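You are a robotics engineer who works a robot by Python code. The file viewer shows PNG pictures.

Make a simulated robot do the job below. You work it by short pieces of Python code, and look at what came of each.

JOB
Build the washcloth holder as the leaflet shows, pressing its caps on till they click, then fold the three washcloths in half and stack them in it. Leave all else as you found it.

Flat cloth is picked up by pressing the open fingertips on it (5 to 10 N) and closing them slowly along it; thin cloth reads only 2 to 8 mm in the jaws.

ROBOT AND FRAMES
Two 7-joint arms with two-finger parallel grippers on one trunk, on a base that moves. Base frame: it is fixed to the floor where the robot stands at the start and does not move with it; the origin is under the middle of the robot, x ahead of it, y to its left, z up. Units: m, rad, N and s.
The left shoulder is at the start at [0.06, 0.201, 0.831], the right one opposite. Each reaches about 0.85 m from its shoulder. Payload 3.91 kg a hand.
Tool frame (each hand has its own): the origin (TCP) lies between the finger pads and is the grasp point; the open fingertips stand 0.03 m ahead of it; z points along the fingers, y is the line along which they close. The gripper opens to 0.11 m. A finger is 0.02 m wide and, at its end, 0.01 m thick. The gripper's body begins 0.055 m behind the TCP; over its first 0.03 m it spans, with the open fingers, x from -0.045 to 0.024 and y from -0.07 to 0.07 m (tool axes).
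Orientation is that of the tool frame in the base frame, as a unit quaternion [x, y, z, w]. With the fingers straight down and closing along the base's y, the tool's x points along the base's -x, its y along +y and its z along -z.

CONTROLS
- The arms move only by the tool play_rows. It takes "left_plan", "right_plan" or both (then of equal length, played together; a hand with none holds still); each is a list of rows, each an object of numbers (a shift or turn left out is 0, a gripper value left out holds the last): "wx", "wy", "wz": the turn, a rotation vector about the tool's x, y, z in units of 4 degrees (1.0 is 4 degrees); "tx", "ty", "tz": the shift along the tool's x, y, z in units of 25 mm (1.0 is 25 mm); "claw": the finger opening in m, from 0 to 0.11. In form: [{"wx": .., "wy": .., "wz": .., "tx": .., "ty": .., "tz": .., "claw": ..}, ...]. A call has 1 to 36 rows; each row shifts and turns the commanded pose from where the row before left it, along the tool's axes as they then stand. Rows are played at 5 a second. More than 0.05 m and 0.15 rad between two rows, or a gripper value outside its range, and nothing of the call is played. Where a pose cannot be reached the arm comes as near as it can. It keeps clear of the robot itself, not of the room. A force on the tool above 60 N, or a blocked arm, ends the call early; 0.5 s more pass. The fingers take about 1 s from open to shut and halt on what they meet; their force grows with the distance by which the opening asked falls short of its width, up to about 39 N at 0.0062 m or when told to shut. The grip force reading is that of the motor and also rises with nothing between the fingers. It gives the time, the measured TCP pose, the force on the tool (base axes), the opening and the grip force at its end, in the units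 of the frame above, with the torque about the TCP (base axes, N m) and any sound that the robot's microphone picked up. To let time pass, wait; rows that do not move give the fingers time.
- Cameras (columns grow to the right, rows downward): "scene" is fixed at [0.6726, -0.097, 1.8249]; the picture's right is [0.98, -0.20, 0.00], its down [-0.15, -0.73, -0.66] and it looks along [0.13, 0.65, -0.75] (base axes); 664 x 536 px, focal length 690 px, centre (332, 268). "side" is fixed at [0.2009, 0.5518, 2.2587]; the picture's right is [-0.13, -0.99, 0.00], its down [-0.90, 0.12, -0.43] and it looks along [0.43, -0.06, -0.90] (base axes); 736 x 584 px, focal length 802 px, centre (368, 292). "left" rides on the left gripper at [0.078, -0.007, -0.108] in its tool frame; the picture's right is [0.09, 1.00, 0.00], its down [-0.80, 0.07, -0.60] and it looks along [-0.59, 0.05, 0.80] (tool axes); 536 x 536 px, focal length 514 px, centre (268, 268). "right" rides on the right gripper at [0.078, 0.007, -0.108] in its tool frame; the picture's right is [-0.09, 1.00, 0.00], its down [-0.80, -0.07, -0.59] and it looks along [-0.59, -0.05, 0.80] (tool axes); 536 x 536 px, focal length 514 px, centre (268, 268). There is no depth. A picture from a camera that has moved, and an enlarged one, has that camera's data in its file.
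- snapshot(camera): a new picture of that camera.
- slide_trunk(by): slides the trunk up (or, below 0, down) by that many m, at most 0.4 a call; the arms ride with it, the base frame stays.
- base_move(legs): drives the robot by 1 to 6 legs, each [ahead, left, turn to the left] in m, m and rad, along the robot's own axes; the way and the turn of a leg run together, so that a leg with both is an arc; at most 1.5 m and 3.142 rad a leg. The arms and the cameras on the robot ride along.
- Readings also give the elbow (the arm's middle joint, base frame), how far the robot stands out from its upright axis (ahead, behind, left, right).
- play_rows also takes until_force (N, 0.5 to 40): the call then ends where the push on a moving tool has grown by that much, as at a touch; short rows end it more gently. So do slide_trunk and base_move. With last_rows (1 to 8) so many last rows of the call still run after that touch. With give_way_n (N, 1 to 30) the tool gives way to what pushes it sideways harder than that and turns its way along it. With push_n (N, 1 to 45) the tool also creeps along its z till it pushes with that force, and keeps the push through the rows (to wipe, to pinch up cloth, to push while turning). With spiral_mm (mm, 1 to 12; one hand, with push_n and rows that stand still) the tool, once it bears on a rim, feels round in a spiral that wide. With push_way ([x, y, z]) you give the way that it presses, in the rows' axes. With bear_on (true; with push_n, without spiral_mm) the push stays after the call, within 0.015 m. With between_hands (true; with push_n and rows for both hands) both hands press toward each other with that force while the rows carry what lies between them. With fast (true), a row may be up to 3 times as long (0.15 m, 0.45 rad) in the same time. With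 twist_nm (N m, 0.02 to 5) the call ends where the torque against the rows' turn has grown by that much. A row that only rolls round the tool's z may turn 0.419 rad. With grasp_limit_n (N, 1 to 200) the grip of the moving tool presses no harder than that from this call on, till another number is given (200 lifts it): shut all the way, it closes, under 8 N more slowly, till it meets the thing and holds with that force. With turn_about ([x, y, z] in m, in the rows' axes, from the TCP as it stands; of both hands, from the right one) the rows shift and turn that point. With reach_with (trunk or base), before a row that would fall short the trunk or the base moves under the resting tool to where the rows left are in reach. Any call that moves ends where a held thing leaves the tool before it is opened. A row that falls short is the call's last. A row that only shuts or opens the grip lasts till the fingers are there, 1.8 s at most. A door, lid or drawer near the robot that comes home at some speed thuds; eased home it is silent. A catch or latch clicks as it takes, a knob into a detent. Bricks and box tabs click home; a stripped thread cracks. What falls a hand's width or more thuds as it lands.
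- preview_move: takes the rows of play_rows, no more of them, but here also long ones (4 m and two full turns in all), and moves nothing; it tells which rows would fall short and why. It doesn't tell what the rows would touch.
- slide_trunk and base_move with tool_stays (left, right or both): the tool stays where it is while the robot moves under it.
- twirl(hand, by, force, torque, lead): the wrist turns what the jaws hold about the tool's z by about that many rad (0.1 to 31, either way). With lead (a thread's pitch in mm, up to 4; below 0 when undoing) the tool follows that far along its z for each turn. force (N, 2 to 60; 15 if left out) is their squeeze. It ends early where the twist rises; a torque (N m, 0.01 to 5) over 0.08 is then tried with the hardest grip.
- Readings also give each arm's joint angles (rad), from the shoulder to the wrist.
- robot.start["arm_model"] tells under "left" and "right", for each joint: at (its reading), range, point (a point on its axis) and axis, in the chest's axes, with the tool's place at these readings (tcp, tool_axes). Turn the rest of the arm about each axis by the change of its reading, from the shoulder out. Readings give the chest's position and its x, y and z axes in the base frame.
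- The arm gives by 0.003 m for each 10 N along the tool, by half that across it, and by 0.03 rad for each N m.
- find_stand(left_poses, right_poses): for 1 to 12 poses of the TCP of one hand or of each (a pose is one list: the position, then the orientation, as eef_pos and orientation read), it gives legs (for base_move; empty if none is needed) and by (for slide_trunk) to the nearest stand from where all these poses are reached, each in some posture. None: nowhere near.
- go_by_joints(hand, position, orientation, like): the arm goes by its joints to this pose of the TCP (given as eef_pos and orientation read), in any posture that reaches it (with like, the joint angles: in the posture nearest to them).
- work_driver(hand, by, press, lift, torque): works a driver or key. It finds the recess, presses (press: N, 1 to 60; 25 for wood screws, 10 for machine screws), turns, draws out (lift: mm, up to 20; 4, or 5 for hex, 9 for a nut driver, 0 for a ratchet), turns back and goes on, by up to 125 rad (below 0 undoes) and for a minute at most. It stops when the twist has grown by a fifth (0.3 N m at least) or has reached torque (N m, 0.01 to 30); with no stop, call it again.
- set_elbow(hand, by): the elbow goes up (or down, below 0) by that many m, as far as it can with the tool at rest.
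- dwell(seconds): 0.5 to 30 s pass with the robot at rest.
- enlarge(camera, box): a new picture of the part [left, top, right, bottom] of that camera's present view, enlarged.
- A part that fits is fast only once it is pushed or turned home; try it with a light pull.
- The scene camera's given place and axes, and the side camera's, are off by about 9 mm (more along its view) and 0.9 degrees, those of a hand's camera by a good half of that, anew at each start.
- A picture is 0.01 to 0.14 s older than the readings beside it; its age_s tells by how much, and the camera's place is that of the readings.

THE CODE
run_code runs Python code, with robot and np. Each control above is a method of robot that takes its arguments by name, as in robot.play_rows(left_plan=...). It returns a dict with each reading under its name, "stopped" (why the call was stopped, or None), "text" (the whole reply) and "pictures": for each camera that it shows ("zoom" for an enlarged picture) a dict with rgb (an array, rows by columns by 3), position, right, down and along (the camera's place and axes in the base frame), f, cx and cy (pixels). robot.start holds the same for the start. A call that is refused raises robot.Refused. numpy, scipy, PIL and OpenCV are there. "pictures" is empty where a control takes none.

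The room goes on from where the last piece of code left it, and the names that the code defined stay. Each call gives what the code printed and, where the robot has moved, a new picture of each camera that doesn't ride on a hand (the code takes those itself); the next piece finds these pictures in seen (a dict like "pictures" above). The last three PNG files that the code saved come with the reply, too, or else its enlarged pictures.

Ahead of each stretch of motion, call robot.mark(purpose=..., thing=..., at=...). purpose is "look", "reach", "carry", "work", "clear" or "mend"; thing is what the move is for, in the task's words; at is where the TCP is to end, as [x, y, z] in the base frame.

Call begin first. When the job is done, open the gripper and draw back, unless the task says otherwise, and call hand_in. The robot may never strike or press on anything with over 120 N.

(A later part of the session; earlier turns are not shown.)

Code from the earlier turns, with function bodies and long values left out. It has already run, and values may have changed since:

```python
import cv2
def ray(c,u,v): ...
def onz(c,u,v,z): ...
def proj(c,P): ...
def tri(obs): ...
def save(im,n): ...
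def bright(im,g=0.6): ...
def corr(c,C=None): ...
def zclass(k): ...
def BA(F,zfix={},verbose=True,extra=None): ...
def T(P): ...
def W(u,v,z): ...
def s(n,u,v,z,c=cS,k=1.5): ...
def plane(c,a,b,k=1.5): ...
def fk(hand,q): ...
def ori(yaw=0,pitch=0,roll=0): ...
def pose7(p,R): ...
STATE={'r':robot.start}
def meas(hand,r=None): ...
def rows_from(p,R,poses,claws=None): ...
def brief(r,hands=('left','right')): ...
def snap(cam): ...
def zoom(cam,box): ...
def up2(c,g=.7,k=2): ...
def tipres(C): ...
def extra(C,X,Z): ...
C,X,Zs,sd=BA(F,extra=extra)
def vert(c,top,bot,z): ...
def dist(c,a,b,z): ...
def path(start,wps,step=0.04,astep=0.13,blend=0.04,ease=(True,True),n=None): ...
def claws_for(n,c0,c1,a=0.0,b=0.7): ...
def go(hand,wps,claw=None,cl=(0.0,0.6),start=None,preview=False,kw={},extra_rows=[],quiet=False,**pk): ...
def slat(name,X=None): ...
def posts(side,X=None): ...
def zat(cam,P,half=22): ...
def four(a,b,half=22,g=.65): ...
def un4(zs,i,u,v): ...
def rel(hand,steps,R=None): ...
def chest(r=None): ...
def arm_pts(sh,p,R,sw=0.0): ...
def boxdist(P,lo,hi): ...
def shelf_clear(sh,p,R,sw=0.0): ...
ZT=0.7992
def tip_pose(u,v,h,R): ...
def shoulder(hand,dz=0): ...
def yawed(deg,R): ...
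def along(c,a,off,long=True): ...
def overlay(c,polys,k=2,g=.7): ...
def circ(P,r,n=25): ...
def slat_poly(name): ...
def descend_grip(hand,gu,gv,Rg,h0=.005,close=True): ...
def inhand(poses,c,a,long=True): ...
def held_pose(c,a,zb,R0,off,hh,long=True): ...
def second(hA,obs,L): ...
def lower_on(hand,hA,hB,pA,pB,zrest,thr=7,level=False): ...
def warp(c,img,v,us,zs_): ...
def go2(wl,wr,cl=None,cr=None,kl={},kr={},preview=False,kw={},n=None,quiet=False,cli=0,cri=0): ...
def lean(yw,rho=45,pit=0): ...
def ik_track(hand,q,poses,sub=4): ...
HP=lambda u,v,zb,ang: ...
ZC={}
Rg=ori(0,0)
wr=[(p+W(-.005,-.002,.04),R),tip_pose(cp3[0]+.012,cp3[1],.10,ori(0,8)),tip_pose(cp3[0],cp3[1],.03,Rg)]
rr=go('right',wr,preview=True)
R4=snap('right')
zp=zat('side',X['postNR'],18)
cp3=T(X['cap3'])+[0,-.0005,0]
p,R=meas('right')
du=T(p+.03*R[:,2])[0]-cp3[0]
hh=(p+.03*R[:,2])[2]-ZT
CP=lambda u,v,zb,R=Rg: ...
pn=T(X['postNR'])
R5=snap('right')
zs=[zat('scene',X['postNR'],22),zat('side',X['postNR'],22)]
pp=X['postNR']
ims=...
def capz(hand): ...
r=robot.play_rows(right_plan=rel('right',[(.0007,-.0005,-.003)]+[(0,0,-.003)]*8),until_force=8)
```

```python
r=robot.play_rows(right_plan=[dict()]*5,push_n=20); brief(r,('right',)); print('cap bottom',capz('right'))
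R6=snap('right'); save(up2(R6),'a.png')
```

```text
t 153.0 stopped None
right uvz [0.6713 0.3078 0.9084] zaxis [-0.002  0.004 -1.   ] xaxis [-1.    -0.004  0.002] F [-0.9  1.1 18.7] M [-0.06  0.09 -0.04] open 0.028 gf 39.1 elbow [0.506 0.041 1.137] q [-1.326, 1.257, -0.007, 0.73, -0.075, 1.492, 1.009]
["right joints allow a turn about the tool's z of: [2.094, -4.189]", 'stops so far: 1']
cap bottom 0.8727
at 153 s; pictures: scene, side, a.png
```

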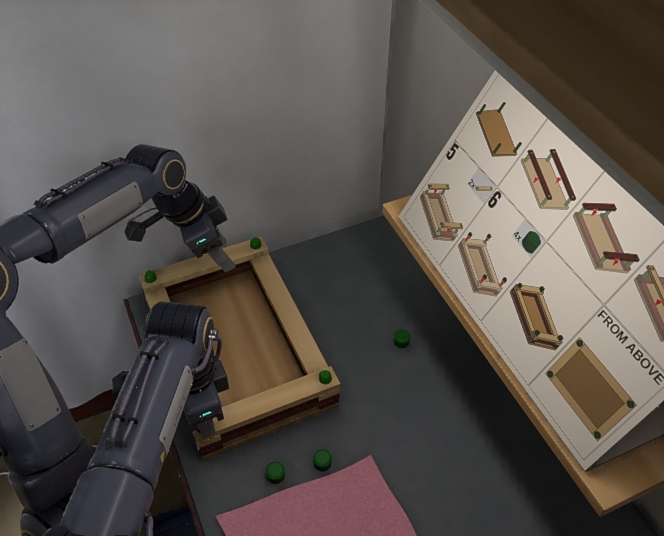

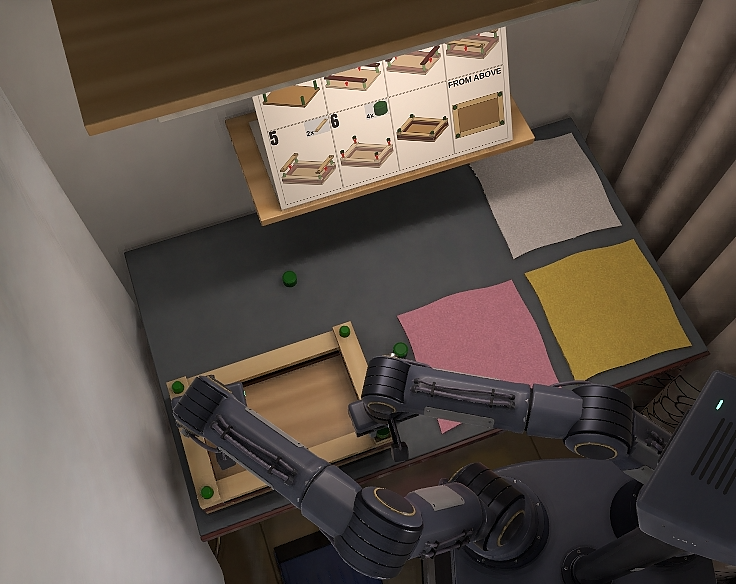

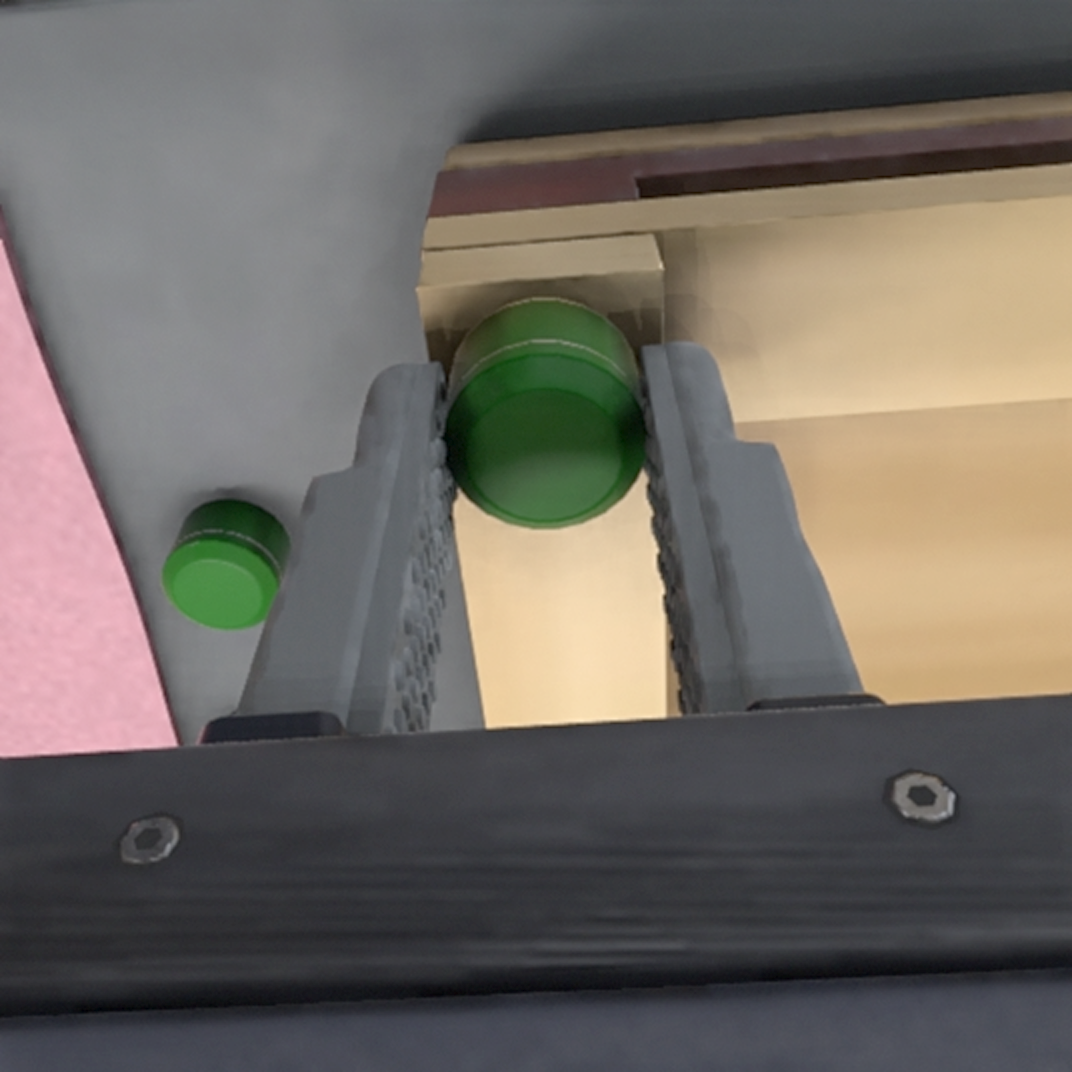

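```python
s_=robot.snapshot(camera='right'); print(s_['text'][:900]); print(r['text'])
```

```text
taken
t: 153.0
left_eef_pos: [0.6464, 0.7264, 0.9603]
left_orientation: [-0.067, 0.982, 0.025, 0.174]
left_force: [0.2, -0.7, 0.1]
left_mean force: [0.08, 0.13, -0.37]
left_wrist_torque: [0.02, 0.0, 0.03]
left_opening: 0.0478
left_grasp_force: 0.0
left_joint angles: [-0.724, -0.33, -1.606, 1.445, -0.328, 1.11, -0.733]
left_elbow: [0.3642, 0.4896, 1.2069]
right_eef_pos: [0.5885, 0.4461, 0.9084]
right_orientation: [-0.111, 0.994, 0.002, -0.001]
right_force: [-1.1, 0.9, 18.7]
right_mean force: [-0.54, 2.14, 14.34]
right_wrist_torque: [-0.08, 0.07, -0.04]
right_opening: 0.028
right_grasp_force: 39.1
right_joint angles: [-1.326, 1.257, -0.007, 0.73, -0.075, 1.492, 1.009]
right_elbow: [0.4853, 0.1497, 1.1368]
right joints allow a turn about the tool's z of: [2.094, -4.189]
trunk travel left (down, up): [-0.376, 0.214]
robot x, y, heading: [0.3403, 0.1071, -0.106]
stands out: [0.287, 0.287, 0.701, 0.29]
chest position: [0.3423, 0.1121, 0.931]
chest axes: [[0.9938, -0.1111, 0.0], [0.1111, 0.9938, -0.0017], [0.0002, 0.0017, 1.0]]
stops so far: 1
at 153 s; pictures: none, as the robot has not moved
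```

```python
r=robot.play_rows(right_plan=rel('right',[(0,0,.003),(0,0,.003)])+[dict(),dict()]); brief(r,('right',)); print('cap bottom',capz('right'),r.get('right_mean force'))
```

```text
t 153.9 stopped None
right uvz [0.6713 0.3078 0.9084] zaxis [-0.002  0.002 -1.   ] xaxis [-1.    -0.004  0.002] F [-0.6  0.7  7.4] M [0.   0.   0.01] open 0.028 gf 38.8 elbow [0.506 0.041 1.137] q [-1.326, 1.255, -0.007, 0.731, -0.075, 1.494, 1.009]
["right joints allow a turn about the tool's z of: [2.094, -4.189]", 'stops so far: 1']
cap bottom 0.8727 [-0.7, 1.13, 7.08]
at 154 s; pictures: scene, side
```

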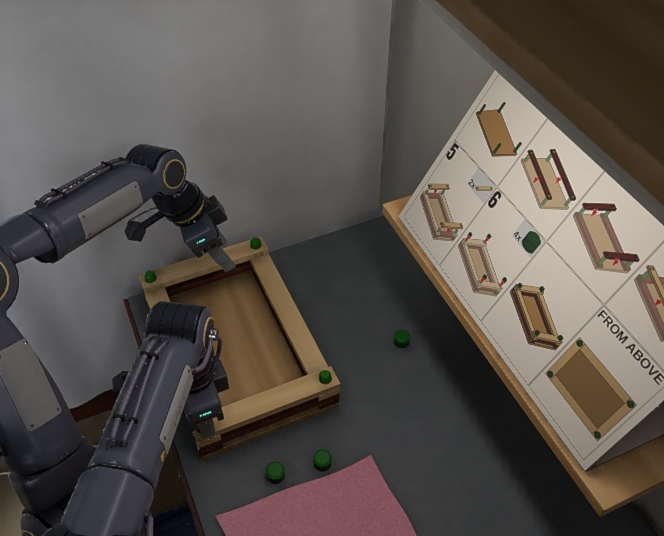

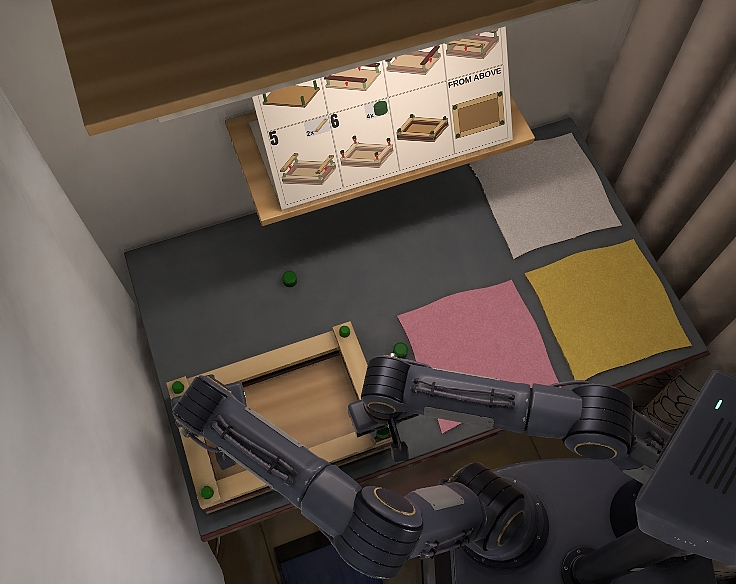

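```python
r=robot.play_rows(right_plan=rel('right',[(0,0,.0025),(0,0,.0025)])+[dict(),dict()]); brief(r,('right',)); print('cap bottom',capz('right'),r.get('right_mean force'))
assert capz('right')<.8745 and r['right_mean force'][2]<-1
r=robot.play_rows(right_plan=[dict(claw=0.05)]); brief(r,('right',))
p,R=meas('right')
cp1=T(X['cap1']); cp2=T(X['cap2']); cp4=T(X['cap4'])
# plan the left hand's way to the cap under the shelf
Rc=ori(0,22)
for nm,wl in (('a',[(W(.84,.42,.96),ori(0,22)),(W(.94,.363,.935),Rc),tip_pose(cp4[0]-.008,cp4[1],.042,Rc),tip_pose(cp4[0],cp4[1],.028,Rc)]),
              ('b',[(W(.80,.38,.96),ori(0,22)),(W(.94,.363,.935),Rc),tip_pose(cp4[0]-.008,cp4[1],.042,Rc),tip_pose(cp4[0],cp4[1],.028,Rc)])):
    ps=path(meas('left'),wl); o=ik_track('left',r['left_joint angles'],ps)
    for (q_,e_),(p_,R_) in list(zip(o,ps))[::2]+[(o[-1],ps[-1])]: print(q_.round(2),e_.round(3),shelf_clear(shoulder('left'),p_,R_))
```

```text
t 154.8 stopped None
right uvz [0.6714 0.3079 0.9084] zaxis [-0.004  0.    -1.   ] xaxis [-1.    -0.002  0.004] F [-0.6  3.5 -1.7] M [ 0.17 -0.01 -0.01] open 0.028 gf 39.0 elbow [0.506 0.042 1.138] q [-1.326, 1.253, -0.007, 0.731, -0.073, 1.494, 1.009]
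["right joints allow a turn about the tool's z of: [2.094, -4.189]", 'stops so far: 1']
cap bottom 0.8727 [-0.68, 2.45, -1.75]
t 155.6 stopped None
right uvz [0.6727 0.3059 0.9085] zaxis [ 0.004 -0.004 -1.   ] xaxis [-1.    -0.002 -0.004] F [ 0.5 -0.1 -0.3] M [0.03 0.01 0.01] open 0.05 gf 0.1 elbow [0.505 0.042 1.14 ] q [-1.33, 1.251, -0.01, 0.737, -0.079, 1.492, 1.011]
["right joints allow a turn about the tool's z of: [2.094, -4.189]", 'stops so far: 1']
[-0.69 -0.3  -1.57  1.48 -0.31  1.08 -0.71] [0.463 0.394 1.213] (0.48, 0.282)
[-0.49 -0.2  -1.32  1.63 -0.25  0.99 -0.59] [0.47  0.362 1.232] (0.447, 0.241)
[-0.39 -0.16 -1.07  1.73 -0.31  0.92 -0.33] [0.477 0.35  1.238] (0.422, 0.201)
[-0.39  0.12 -1.12  1.67  0.    0.83 -0.43] [0.548 0.29  1.252] (0.436, 0.144)
[-0.2   0.37 -0.99  1.54  0.26  0.81 -0.53] [0.622 0.249 1.236] (0.467, 0.082)
[-0.01  0.56 -0.88  1.38  0.41  0.8  -0.58] [0.683 0.239 1.201] (0.502, 0.035)
[ 0.05  0.64 -0.83  1.32  0.45  0.79 -0.6 ] [0.704 0.239 1.184] (0.514, 0.034)
[ 0.05  0.64 -0.83  1.32  0.45  0.79 -0.6 ] [0.704 0.239 1.184] (0.514, 0.034)
[-0.66 -0.3  -1.55  1.5  -0.3   1.08 -0.72] [0.461 0.391 1.214] (0.477, 0.285)
[-0.3  -0.26 -1.11  1.69 -0.3   0.99 -0.56] [0.446 0.363 1.229] (0.431, 0.257)
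[-0.16 -0.31 -0.76  1.88 -0.44  0.95 -0.22] [0.425 0.359 1.228] (0.386, 0.242)
[-0.2  -0.15 -0.75  1.84 -0.36  0.86 -0.15] [0.475 0.34  1.242] (0.394, 0.196)
[-0.15  0.16 -0.82  1.65 -0.04  0.81 -0.34] [0.567 0.29  1.248] (0.442, 0.12)
[ 0.02  0.42 -0.73  1.46  0.18  0.78 -0.46] [0.645 0.266 1.221] (0.484, 0.055)
[ 0.13  0.57 -0.67  1.33  0.27  0.77 -0.49] [0.69  0.261 1.192] (0.512, 0.031)
[ 0.14  0.59 -0.66  1.32  0.28  0.76 -0.49] [0.696 0.261 1.187] (0.514, 0.034)
at 156 s; pictures: scene, side
```

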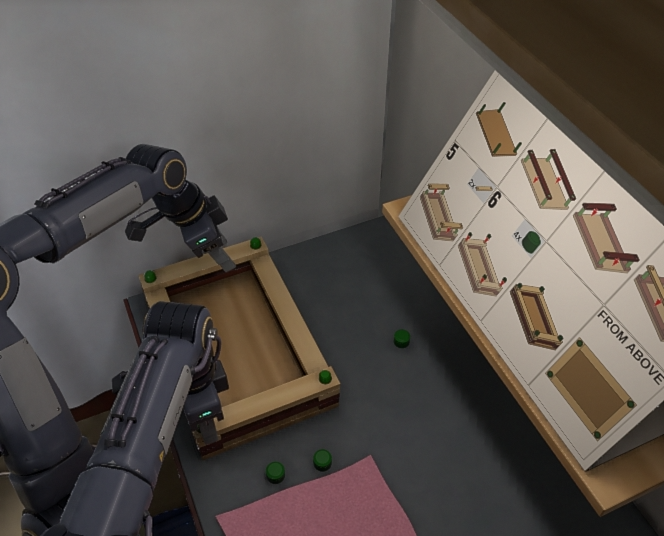

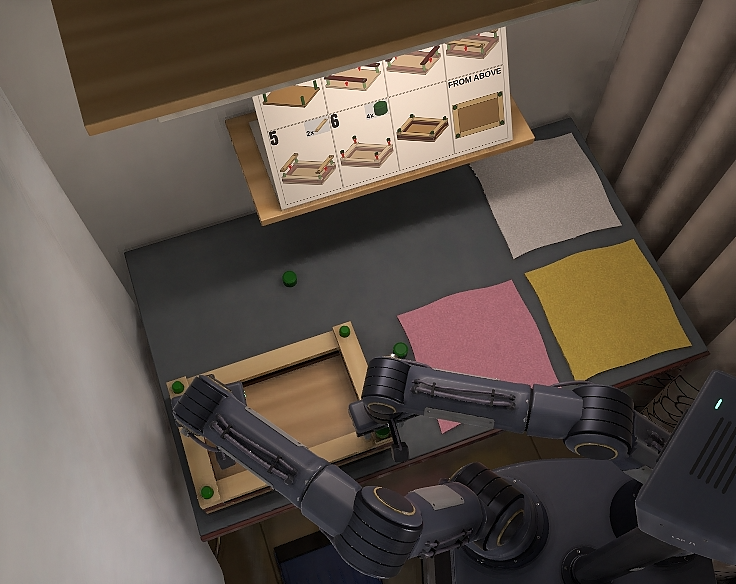

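```python
p,R=meas('right')
park=(W(.768,-.035,.93),ori(-90))
robot.mark(purpose='clear',thing='first cap',at=list(map(float,park[0])))
wr=[(p+W(0,0,.04),R),park]
Rc=ori(0,23)
wl=[(W(.81,.39,.96),Rc),(W(.94,.363,.935),Rc),tip_pose(cp4[0]-.008,cp4[1],.042,Rc),tip_pose(cp4[0],cp4[1],.028,Rc)]
sl,sr=meas('left'),meas('right')
pr=path(sr,wr); pl=path(sl,wl); delay=8
pl=[sl]*delay+pl; pr=pr+[pr[-1]]*(len(pl)-len(pr))
Lr,Rr=rows_from(*sl,pl),rows_from(*sr,pr); Lr[delay]['claw']=0.052
rr=robot.preview_move(left_plan=Lr,right_plan=Rr); print(len(Lr),rr['text']); assert 'every row' in rr['text']
r=robot.play_rows(left_plan=Lr[:delay],right_plan=Rr[:delay]) if False else None
robot.mark(purpose='reach',thing='second cap',at=list(map(float,tip_pose(cp4[0],cp4[1],.004,Rc)[0])))
r=robot.play_rows(left_plan=Lr,right_plan=Rr); brief(r)
L13=snap('left'); save(overlay(L13,[circ(X['cap4'],.0108)]),'a.png')
zs=four(X['postNR'],X['postFL'],half=20)
```

```text
22 every row is in reach
t 160.5 stopped None
left uvz [1.0335 0.3635 0.8588] zaxis [ 0.392  0.003 -0.92 ] xaxis [-0.92  -0.002 -0.392] F [-1.5 -0.4  0. ] M [-0.01  0.   -0.02] open 0.0521 gf 0.0 elbow [0.695 0.257 1.189] q [0.122, 0.581, -0.693, 1.34, 0.325, 0.74, -0.529]
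right uvz [ 0.7672 -0.0352  0.9289] zaxis [-0.007  0.002 -1.   ] xaxis [0.003 1.    0.002] F [0.2 0.7 1. ] M [0.   0.   0.02] open 0.05 gf 0.0 elbow [ 0.488 -0.125  1.239] q [-1.052, 0.716, -0.476, 1.463, 0.035, 1.241, 1.874]
["left joints allow a turn about the tool's z of: [2.967, -4.014]", "right joints allow a turn about the tool's z of: [1.745, -5.585]", 'stops so far: 1']
at 160 s; pictures: scene, side, a.png, b.png
```

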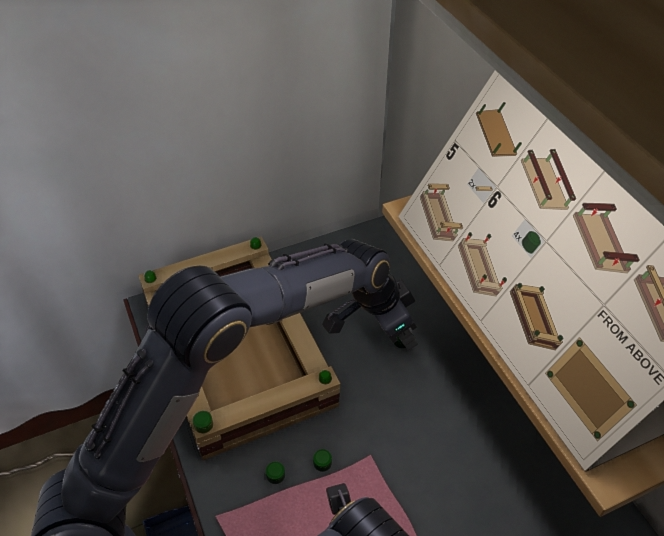

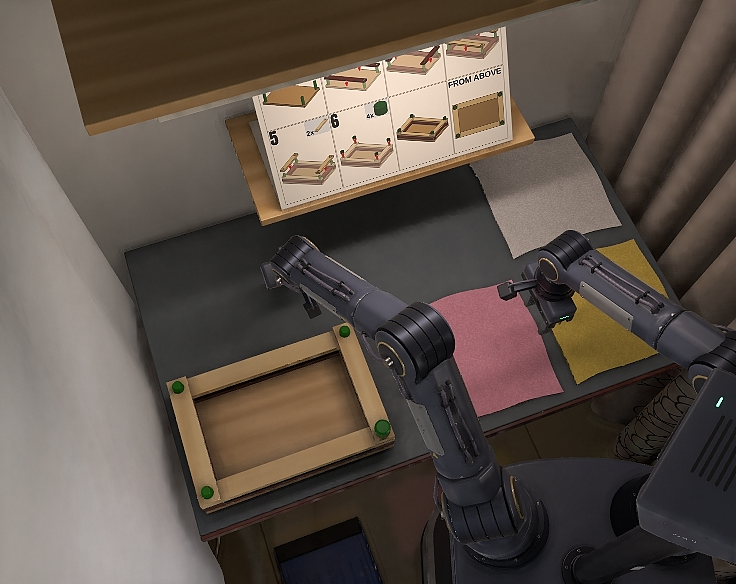

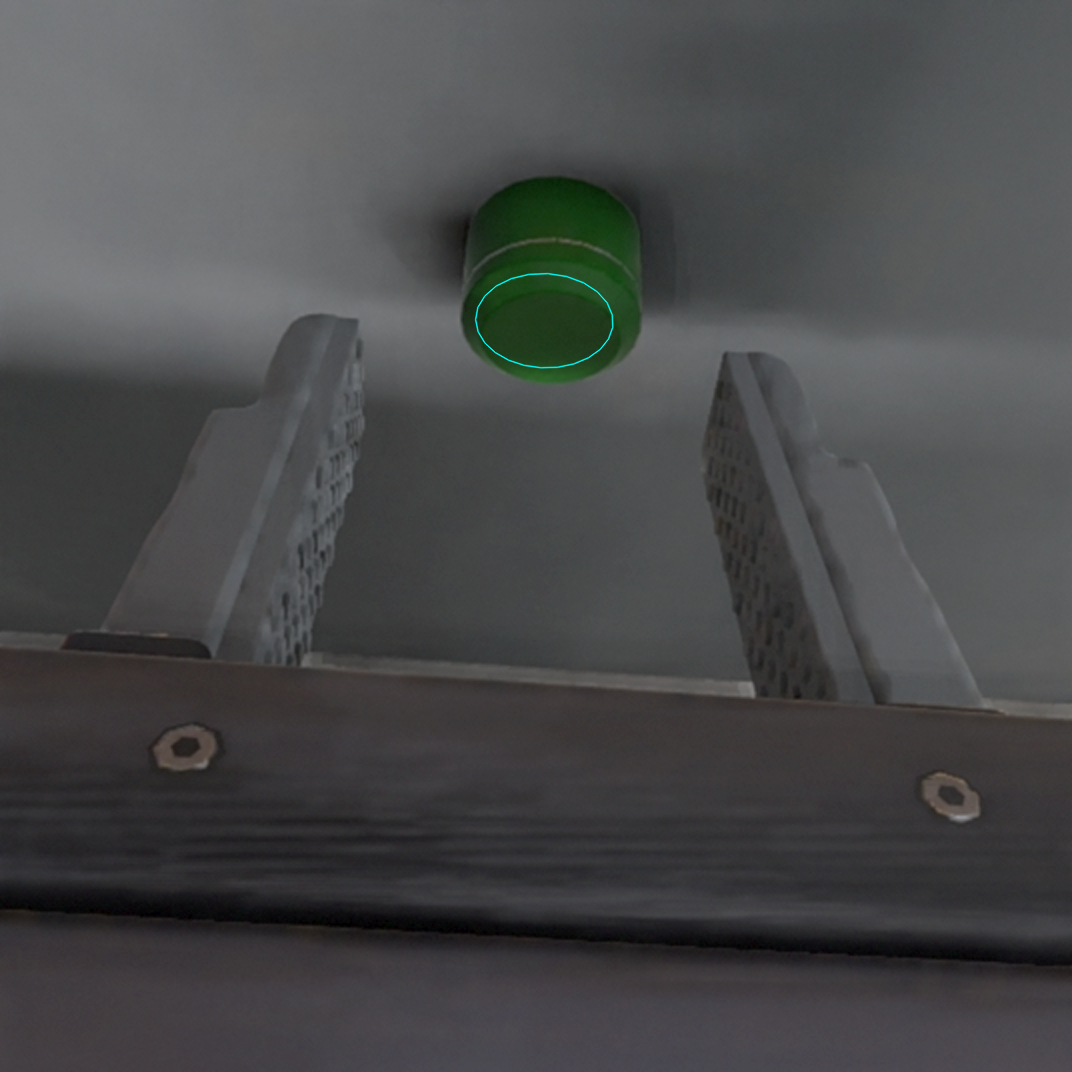

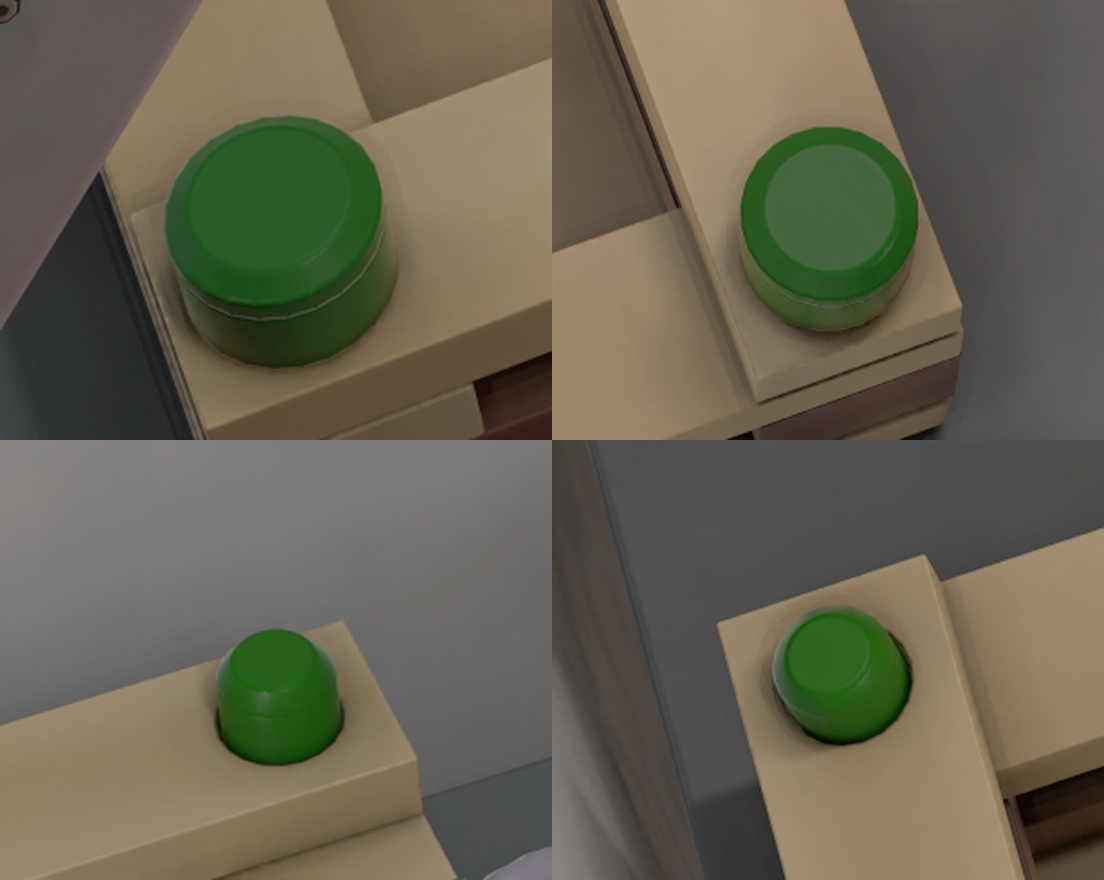

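```python
capNR=tri([un4(zs,0,270,200),un4(zs,1,830,207)])[0]; print('cap on NR',T(capNR).round(4))
X['postFL']=tri([un4(zs,2,273,661),un4(zs,3,827,653)])[0]; print(T(X['postFL']).round(4))
c4,e=tri([(corr(L13),551/2,331/2),(corr(ZC['cap4']),(830-552)*664/552,(652-440)*536/440)]); print(T(c4).round(4),e,cp4)
cp4=(T(c4)+cp4)/2
r=go('left',[tip_pose(cp4[0]+.002,cp4[1],.004,Rc)],step=0.015,extra_rows=[dict(claw=0.0),dict()])
assert r['left_opening']>.02
p,R=meas('left'); du=T(p+.03*R[:,2])[0]-cp4[0]; hh=(p+.03*R[:,2])[2]-ZT; print(du,hh)
CP=lambda u,v,zb,R=Rc: (W(u+du,v,zb+hh)-.03*R[:,2],R)
pn=T(X['postFL'])
robot.mark(purpose='carry',thing='second cap',at=list(map(float,CP(pn[0],pn[1],.872)[0])))
w=[CP(cp4[0]-.008,cp4[1]+.004,.822),CP(.955,.45,.9),CP(pn[0]+.002,pn[1]-.006,.904),CP(pn[0],pn[1],.891)]
ps=path(meas('left'),w,step=.035,blend=.025); o=ik_track('left',r['left_joint angles'],ps); print(o[-1],min(shelf_clear(shoulder('left'),p_,R_)[1] for p_,R_ in ps))
r=go('left',w,step=.035,blend=.025)
def capcheck(hand,pp):
    c_=snap(hand); zb=capz(hand)
    zs=[zat('scene',pp,22),zat('side',pp,22)]
    polys=[circ([pp[0],pp[1],zb],.0146),circ([pp[0],pp[1],zb+.0195],.0108),circ([pp[0],pp[1],.8705],.0108)]
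    ims=[cv2.resize(overlay(z,polys,k=1),(552,440)) for z in zs]
    save(np.hstack(ims),'b.png'); save(overlay(c_,polys)[150:750,250:850],'c.png')
capcheck('left',X['postFL'])
```

```text
cap on NR [0.6705 0.3066 0.8923]
[0.8705 0.6276 0.8844]
[1.0452 0.3639 0.8189] [0.000597352055402159, 0.0005973520554020412] [1.04450241 0.36316885 0.81865916]
t 162.6 stopped None
left uvz [1.0365 0.3639 0.8338] zaxis [ 0.388 -0.001 -0.921] xaxis [-0.921 -0.002 -0.388] F [0.4 0.1 0.8] M [ 0.    0.01 -0.01] open 0.0277 gf 38.8 elbow [0.704 0.259 1.179] q [0.159, 0.618, -0.661, 1.353, 0.347, 0.689, -0.552]
["left joints allow a turn about the tool's z of: [3.142, -4.014]", 'stops so far: 1']
0.003353253980041382 0.0069559659460378676
(array([ 0.78450845,  0.42769074, -0.702404  ,  1.12316374,  0.60087932,  1.16350764, -1.20021684]), array([0.6382226 , 0.36051224, 1.18750418])) 0.042
t 165.6 stopped None
left uvz [0.8617 0.6286 0.9263] zaxis [ 0.389 -0.    -0.921] xaxis [-0.921  0.004 -0.389] F [ 0.  -0.3  0.1] M [0.01 0.03 0.02] open 0.0277 gf 38.9 elbow [0.638 0.358 1.186] q [0.782, 0.424, -0.712, 1.119, 0.606, 1.175, -1.21]
["left joints allow a turn about the tool's z of: [1.92, -4.363]", 'stops so far: 1']
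at 166 s; pictures: scene, side, b.png, c.png
```

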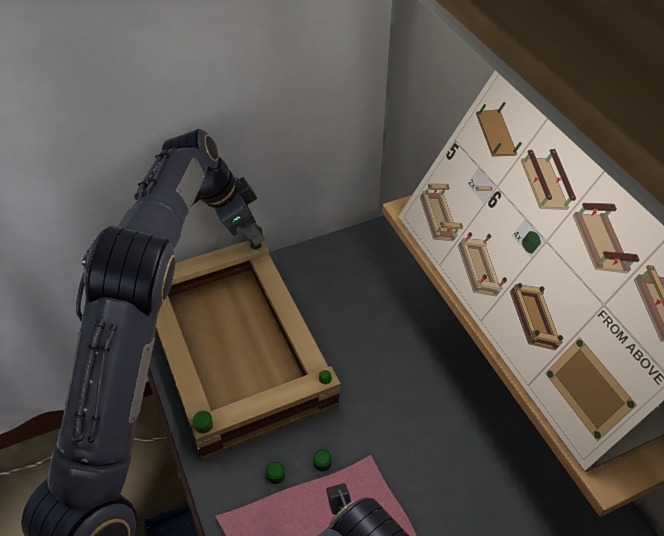

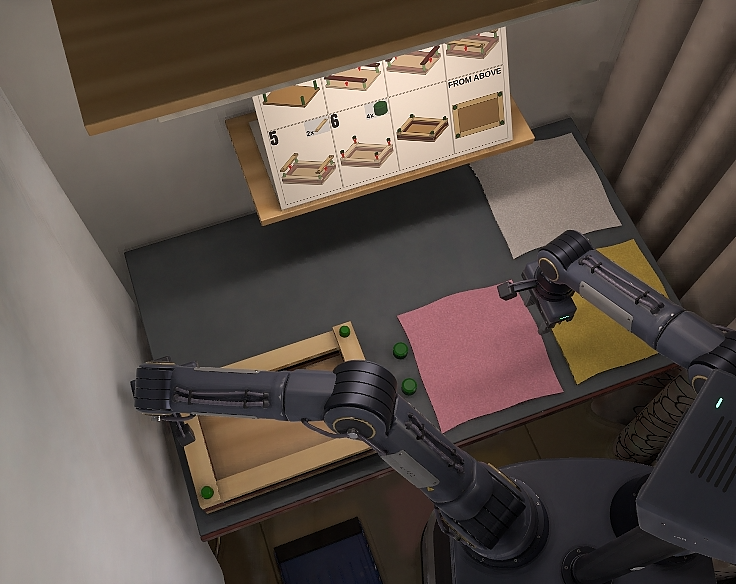

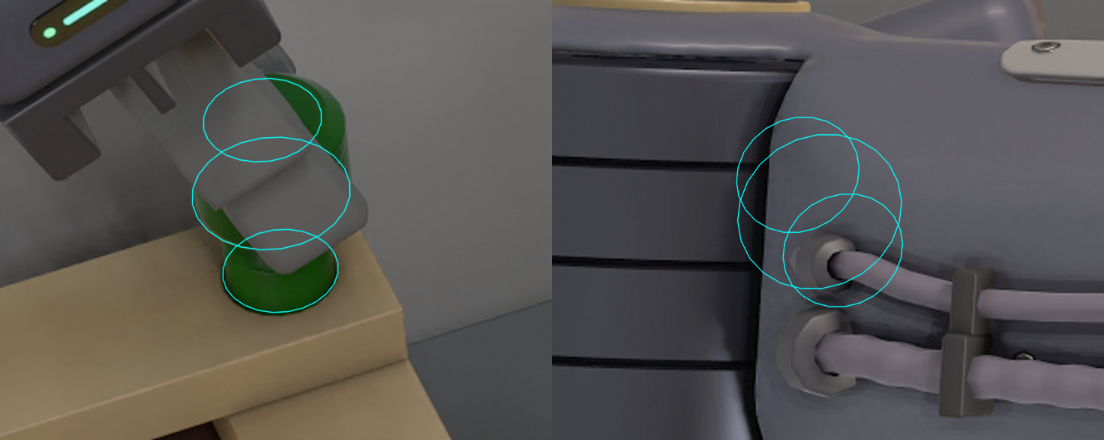

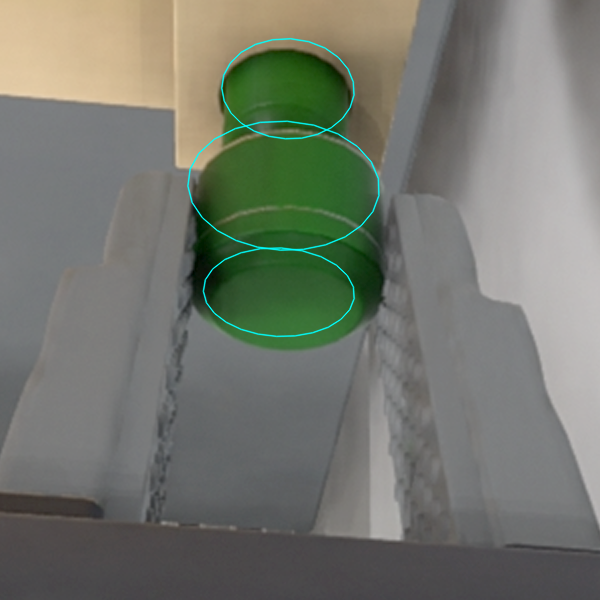

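```python
def press_cap(hand,corr_uv=(0,0)):
    r=robot.play_rows(**{hand+'_plan':rel(hand,[(corr_uv[0],corr_uv[1],-.003)]+[(0,0,-.0035)]*4+[(0,0,-.003)]*5)},until_force=16); brief(r,(hand,)); print('cap bottom',capz(hand))
    heard='heard' in r['text']
    fz=r[hand+'_force'][2]; z0=capz(hand)
    up=float(np.clip((fz+2.5)/2200,0,.008))
    if up>.0004:
        r=robot.play_rows(**{hand+'_plan':rel(hand,[(0,0,up)])+[dict(),dict(),dict()]}); brief(r,(hand,)); print('pull',up,'cap bottom',capz(hand),r.get(hand+'_mean force'))
    return heard
robot.mark(purpose='work',thing='second cap',at=list(map(float,CP(pn[0],pn[1],.872)[0])))
ok=press_cap('left',(0,-.001))
```

```text
t 168.1 stopped stopped in row 10 (left hand): the force on the tool changed by as much as was asked; the commanded pose now lies on the row's line, as far along as the tool got
left uvz [0.8611 0.6273 0.9067] zaxis [ 0.395  0.004 -0.919] xaxis [-0.919  0.011 -0.395] F [-2.9 -0.2  0.4] M [ 0.12 -0.03 -0.03] open 0.0277 gf 39.1 elbow [0.638 0.361 1.187] q [0.787, 0.429, -0.696, 1.171, 0.616, 1.114, -1.243]
["left joints allow a turn about the tool's z of: [1.92, -4.363]", 'heard: snap', 'stops so far: 1', "stopped in row 10 (left hand): the force on the tool changed by as much as was asked; the commanded pose now lies on the row's line, as far along as the tool got"]
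cap bottom 0.8722
t 168.9 stopped None
left uvz [0.8611 0.6273 0.9067] zaxis [ 0.393  0.006 -0.919] xaxis [-0.919  0.013 -0.393] F [-3.1  0.6 -2. ] M [ 0.18 -0.02 -0.01] open 0.0277 gf 39.1 elbow [0.638 0.361 1.187] q [0.785, 0.429, -0.698, 1.173, 0.613, 1.11, -1.241]
["left joints allow a turn about the tool's z of: [1.92, -4.363]", 'stops so far: 1']
pull 0.0013181818181818182 cap bottom 0.8722 [-2.71, -0.75, -1.37]
at 169 s; pictures: scene, side
```

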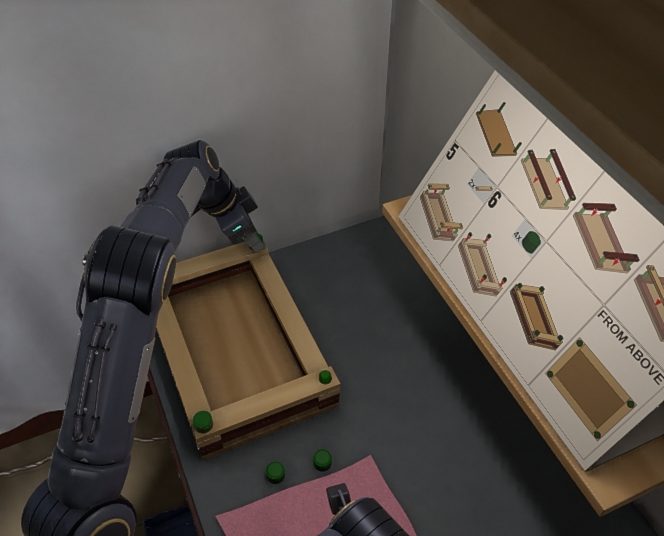

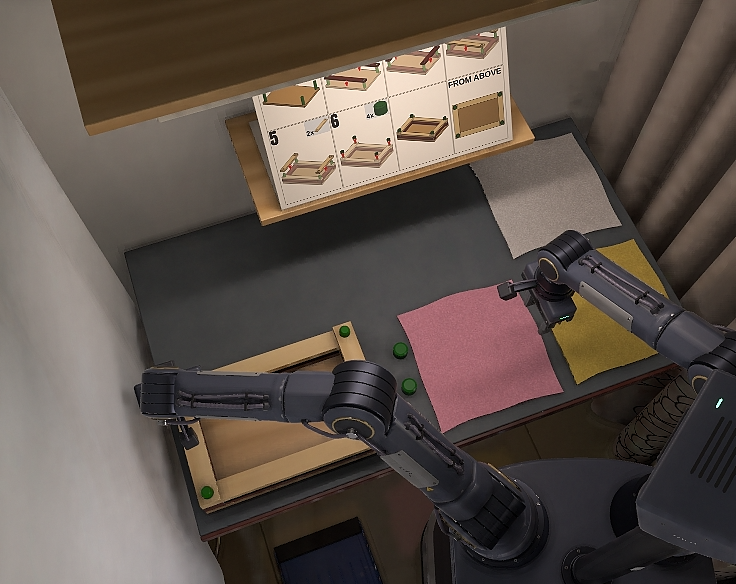

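```python
p,R=meas('left'); Rg=ori(0,0)
robot.mark(purpose='clear',thing='second cap',at=list(map(float,p+W(-.003,-.003,.035))))
r=robot.play_rows(left_plan=[dict(claw=0.046)]); STATE['r']=r
robot.mark(purpose='reach',thing='third cap',at=list(map(float,tip_pose(cp1[0],cp1[1],.005,Rg)[0])))
w=[(p+W(-.003,-.003,.04),R),tip_pose(cp1[0],cp1[1]+.02,.115,Rg),tip_pose(cp1[0],cp1[1],.028,Rg)]
ps=path(meas('left'),w,blend=.03); o=ik_track('left',r['left_joint angles'],ps); print(o[-1]); print([tuple(T(p_+.03*R_[:,2]).round(3)) for p_,R_ in ps])
r=go('left',w,blend=.03)
L14=snap('left'); save(overlay(L14,[circ(X['cap1'],.0108)]),'a.png')
zs=four(X['postFR'],X['postFL'],half=20)
```

```text
(array([-0.16313691,  0.21258017, -0.40853867,  1.94356755, -0.31916187,  0.9440707 ,  0.27731434]), array([0.58103252, 0.27864506, 1.24523049]))
[(0.872, 0.625, 0.894), (0.87, 0.619, 0.915), (0.865, 0.585, 0.918), (0.861, 0.547, 0.918), (0.857, 0.508, 0.917), (0.852, 0.47, 0.917), (0.848, 0.432, 0.916), (0.843, 0.393, 0.916), (0.839, 0.355, 0.915), (0.834, 0.317, 0.915), (0.83, 0.278, 0.915), (0.826, 0.243, 0.911), (0.824, 0.223, 0.887), (0.824, 0.216, 0.857), (0.824, 0.212, 0.837), (0.824, 0.21, 0.827)]
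t 173.3 stopped None
left uvz [0.8245 0.2104 0.859 ] zaxis [-0.003 -0.006 -1.   ] xaxis [-1.    -0.004  0.003] F [-0.6 -0.5  0.3] M [-0.01 -0.01  0.03] open 0.0464 gf 0.0 elbow [0.579 0.282 1.248] q [-0.124, 0.202, -0.363, 1.941, -0.328, 0.953, 0.286]
["left joints allow a turn about the tool's z of: [3.316, -3.665]", 'stops so far: 1']
at 173 s; pictures: scene, side, a.png, b.png
```

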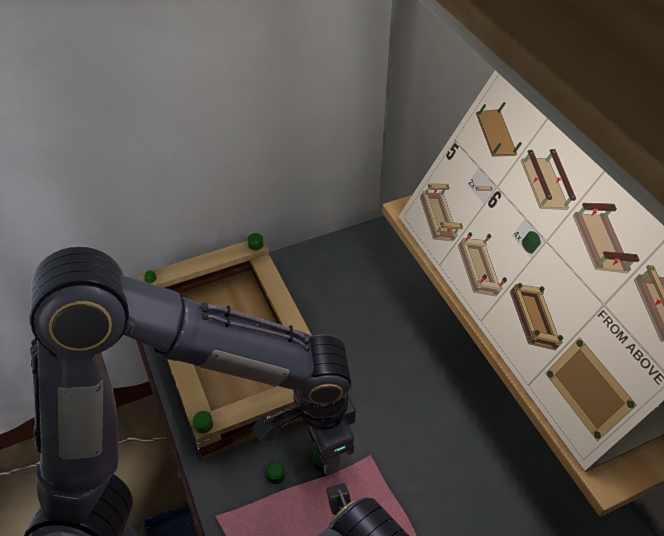

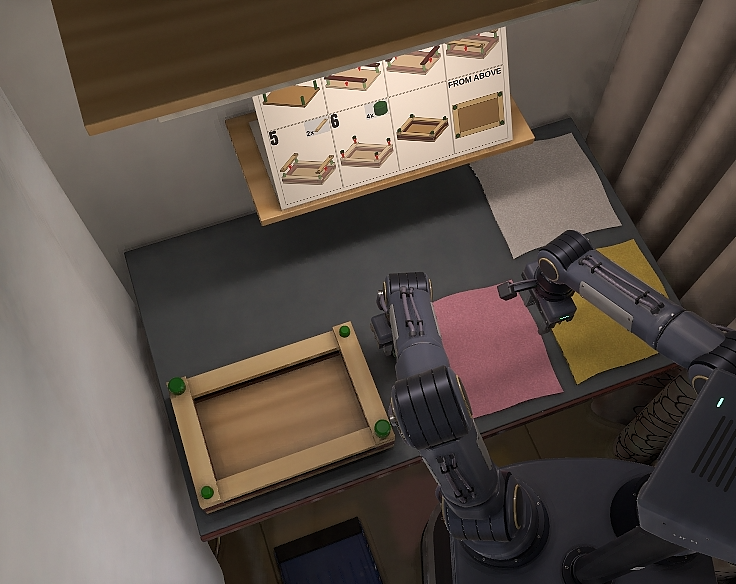

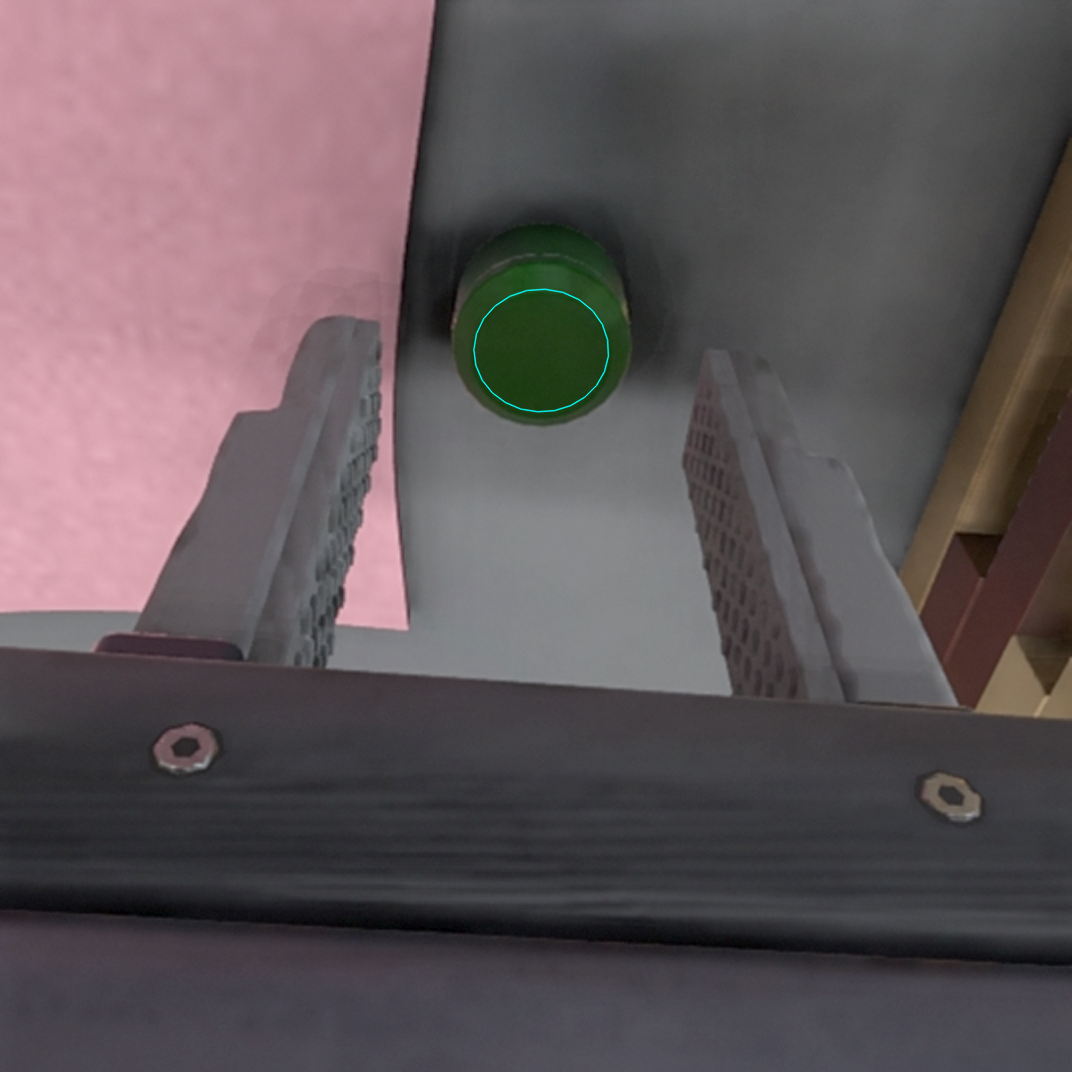

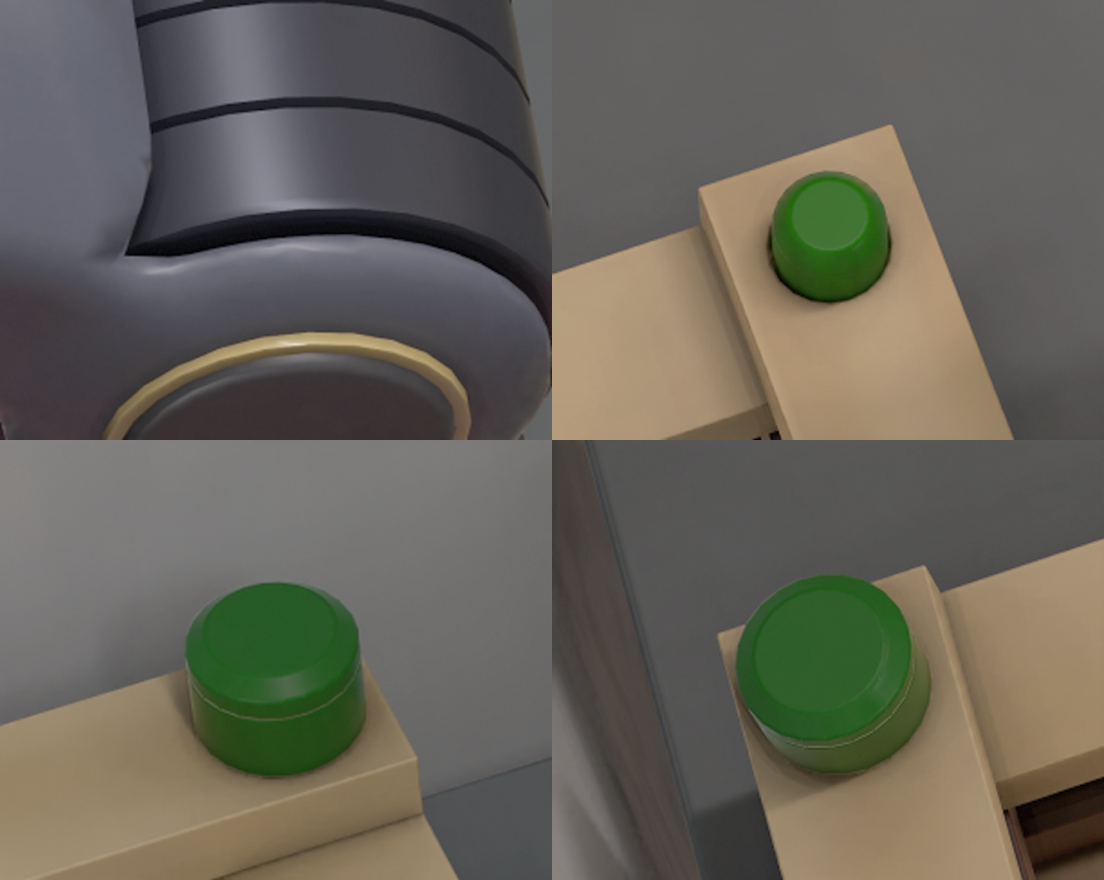

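```python
print('cap on FL',T(tri([un4(zs,2,269,630),un4(zs,3,821,653)])[0]).round(4),'post FR',T(onz(*un4(zs,1,830,214),X['postFR'][2])).round(4),T(X['postFR']).round(4))
r=go('left',[tip_pose(cp1[0],cp1[1],.0075,Rg)],step=0.015,extra_rows=[dict(claw=0.0),dict()])
assert r['left_opening']>.02
p,R=meas('left'); du=T(p+.03*R[:,2])[0]-cp1[0]; hh=(p+.03*R[:,2])[2]-ZT; print(du,hh)
CP=lambda u,v,zb,R=Rg: (W(u+du,v,zb+hh)-.03*R[:,2],R)
pn=T(X['postFR'])
robot.mark(purpose='carry',thing='third cap',at=list(map(float,CP(pn[0],pn[1],.872)[0])))
r=go('left',[CP(cp1[0]+.008,cp1[1]+.012,.9),CP(pn[0]-.001,pn[1]-.003,.902),CP(pn[0],pn[1],.891)],step=.035,blend=.025)
capcheck('left',X['postFR'])
```

```text
cap on FL [0.87   0.6274 0.892 ] post FR [0.8712 0.3068 0.8854] [0.8709 0.307  0.8854]
t 175.3 stopped None
left uvz [0.825  0.2088 0.8378] zaxis [-0.002  0.004 -1.   ] xaxis [-1.    -0.002  0.002] F [ 1.1 -0.   0.2] M [ 0.03 -0.01 -0.01] open 0.0277 gf 39.1 elbow [0.592 0.272 1.243] q [-0.108, 0.25, -0.368, 1.967, -0.332, 0.88, 0.29]
["left joints allow a turn about the tool's z of: [3.491, -3.665]", 'stops so far: 1']
0.0009183734200486349 0.008600299957705948
t 177.4 stopped None
left uvz [0.871  0.3077 0.929 ] zaxis [ 0.006 -0.003 -1.   ] xaxis [-1.    -0.002 -0.006] F [-0.3  0.1  0. ] M [-0.01 -0.01  0.  ] open 0.0277 gf 38.6 elbow [0.575 0.292 1.244] q [0.026, 0.182, -0.435, 1.614, -0.253, 1.21, -0.047]
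["left joints allow a turn about the tool's z of: [2.967, -3.84]", 'stops so far: 1']
at 177 s; pictures: scene, side, b.png, c.png
```

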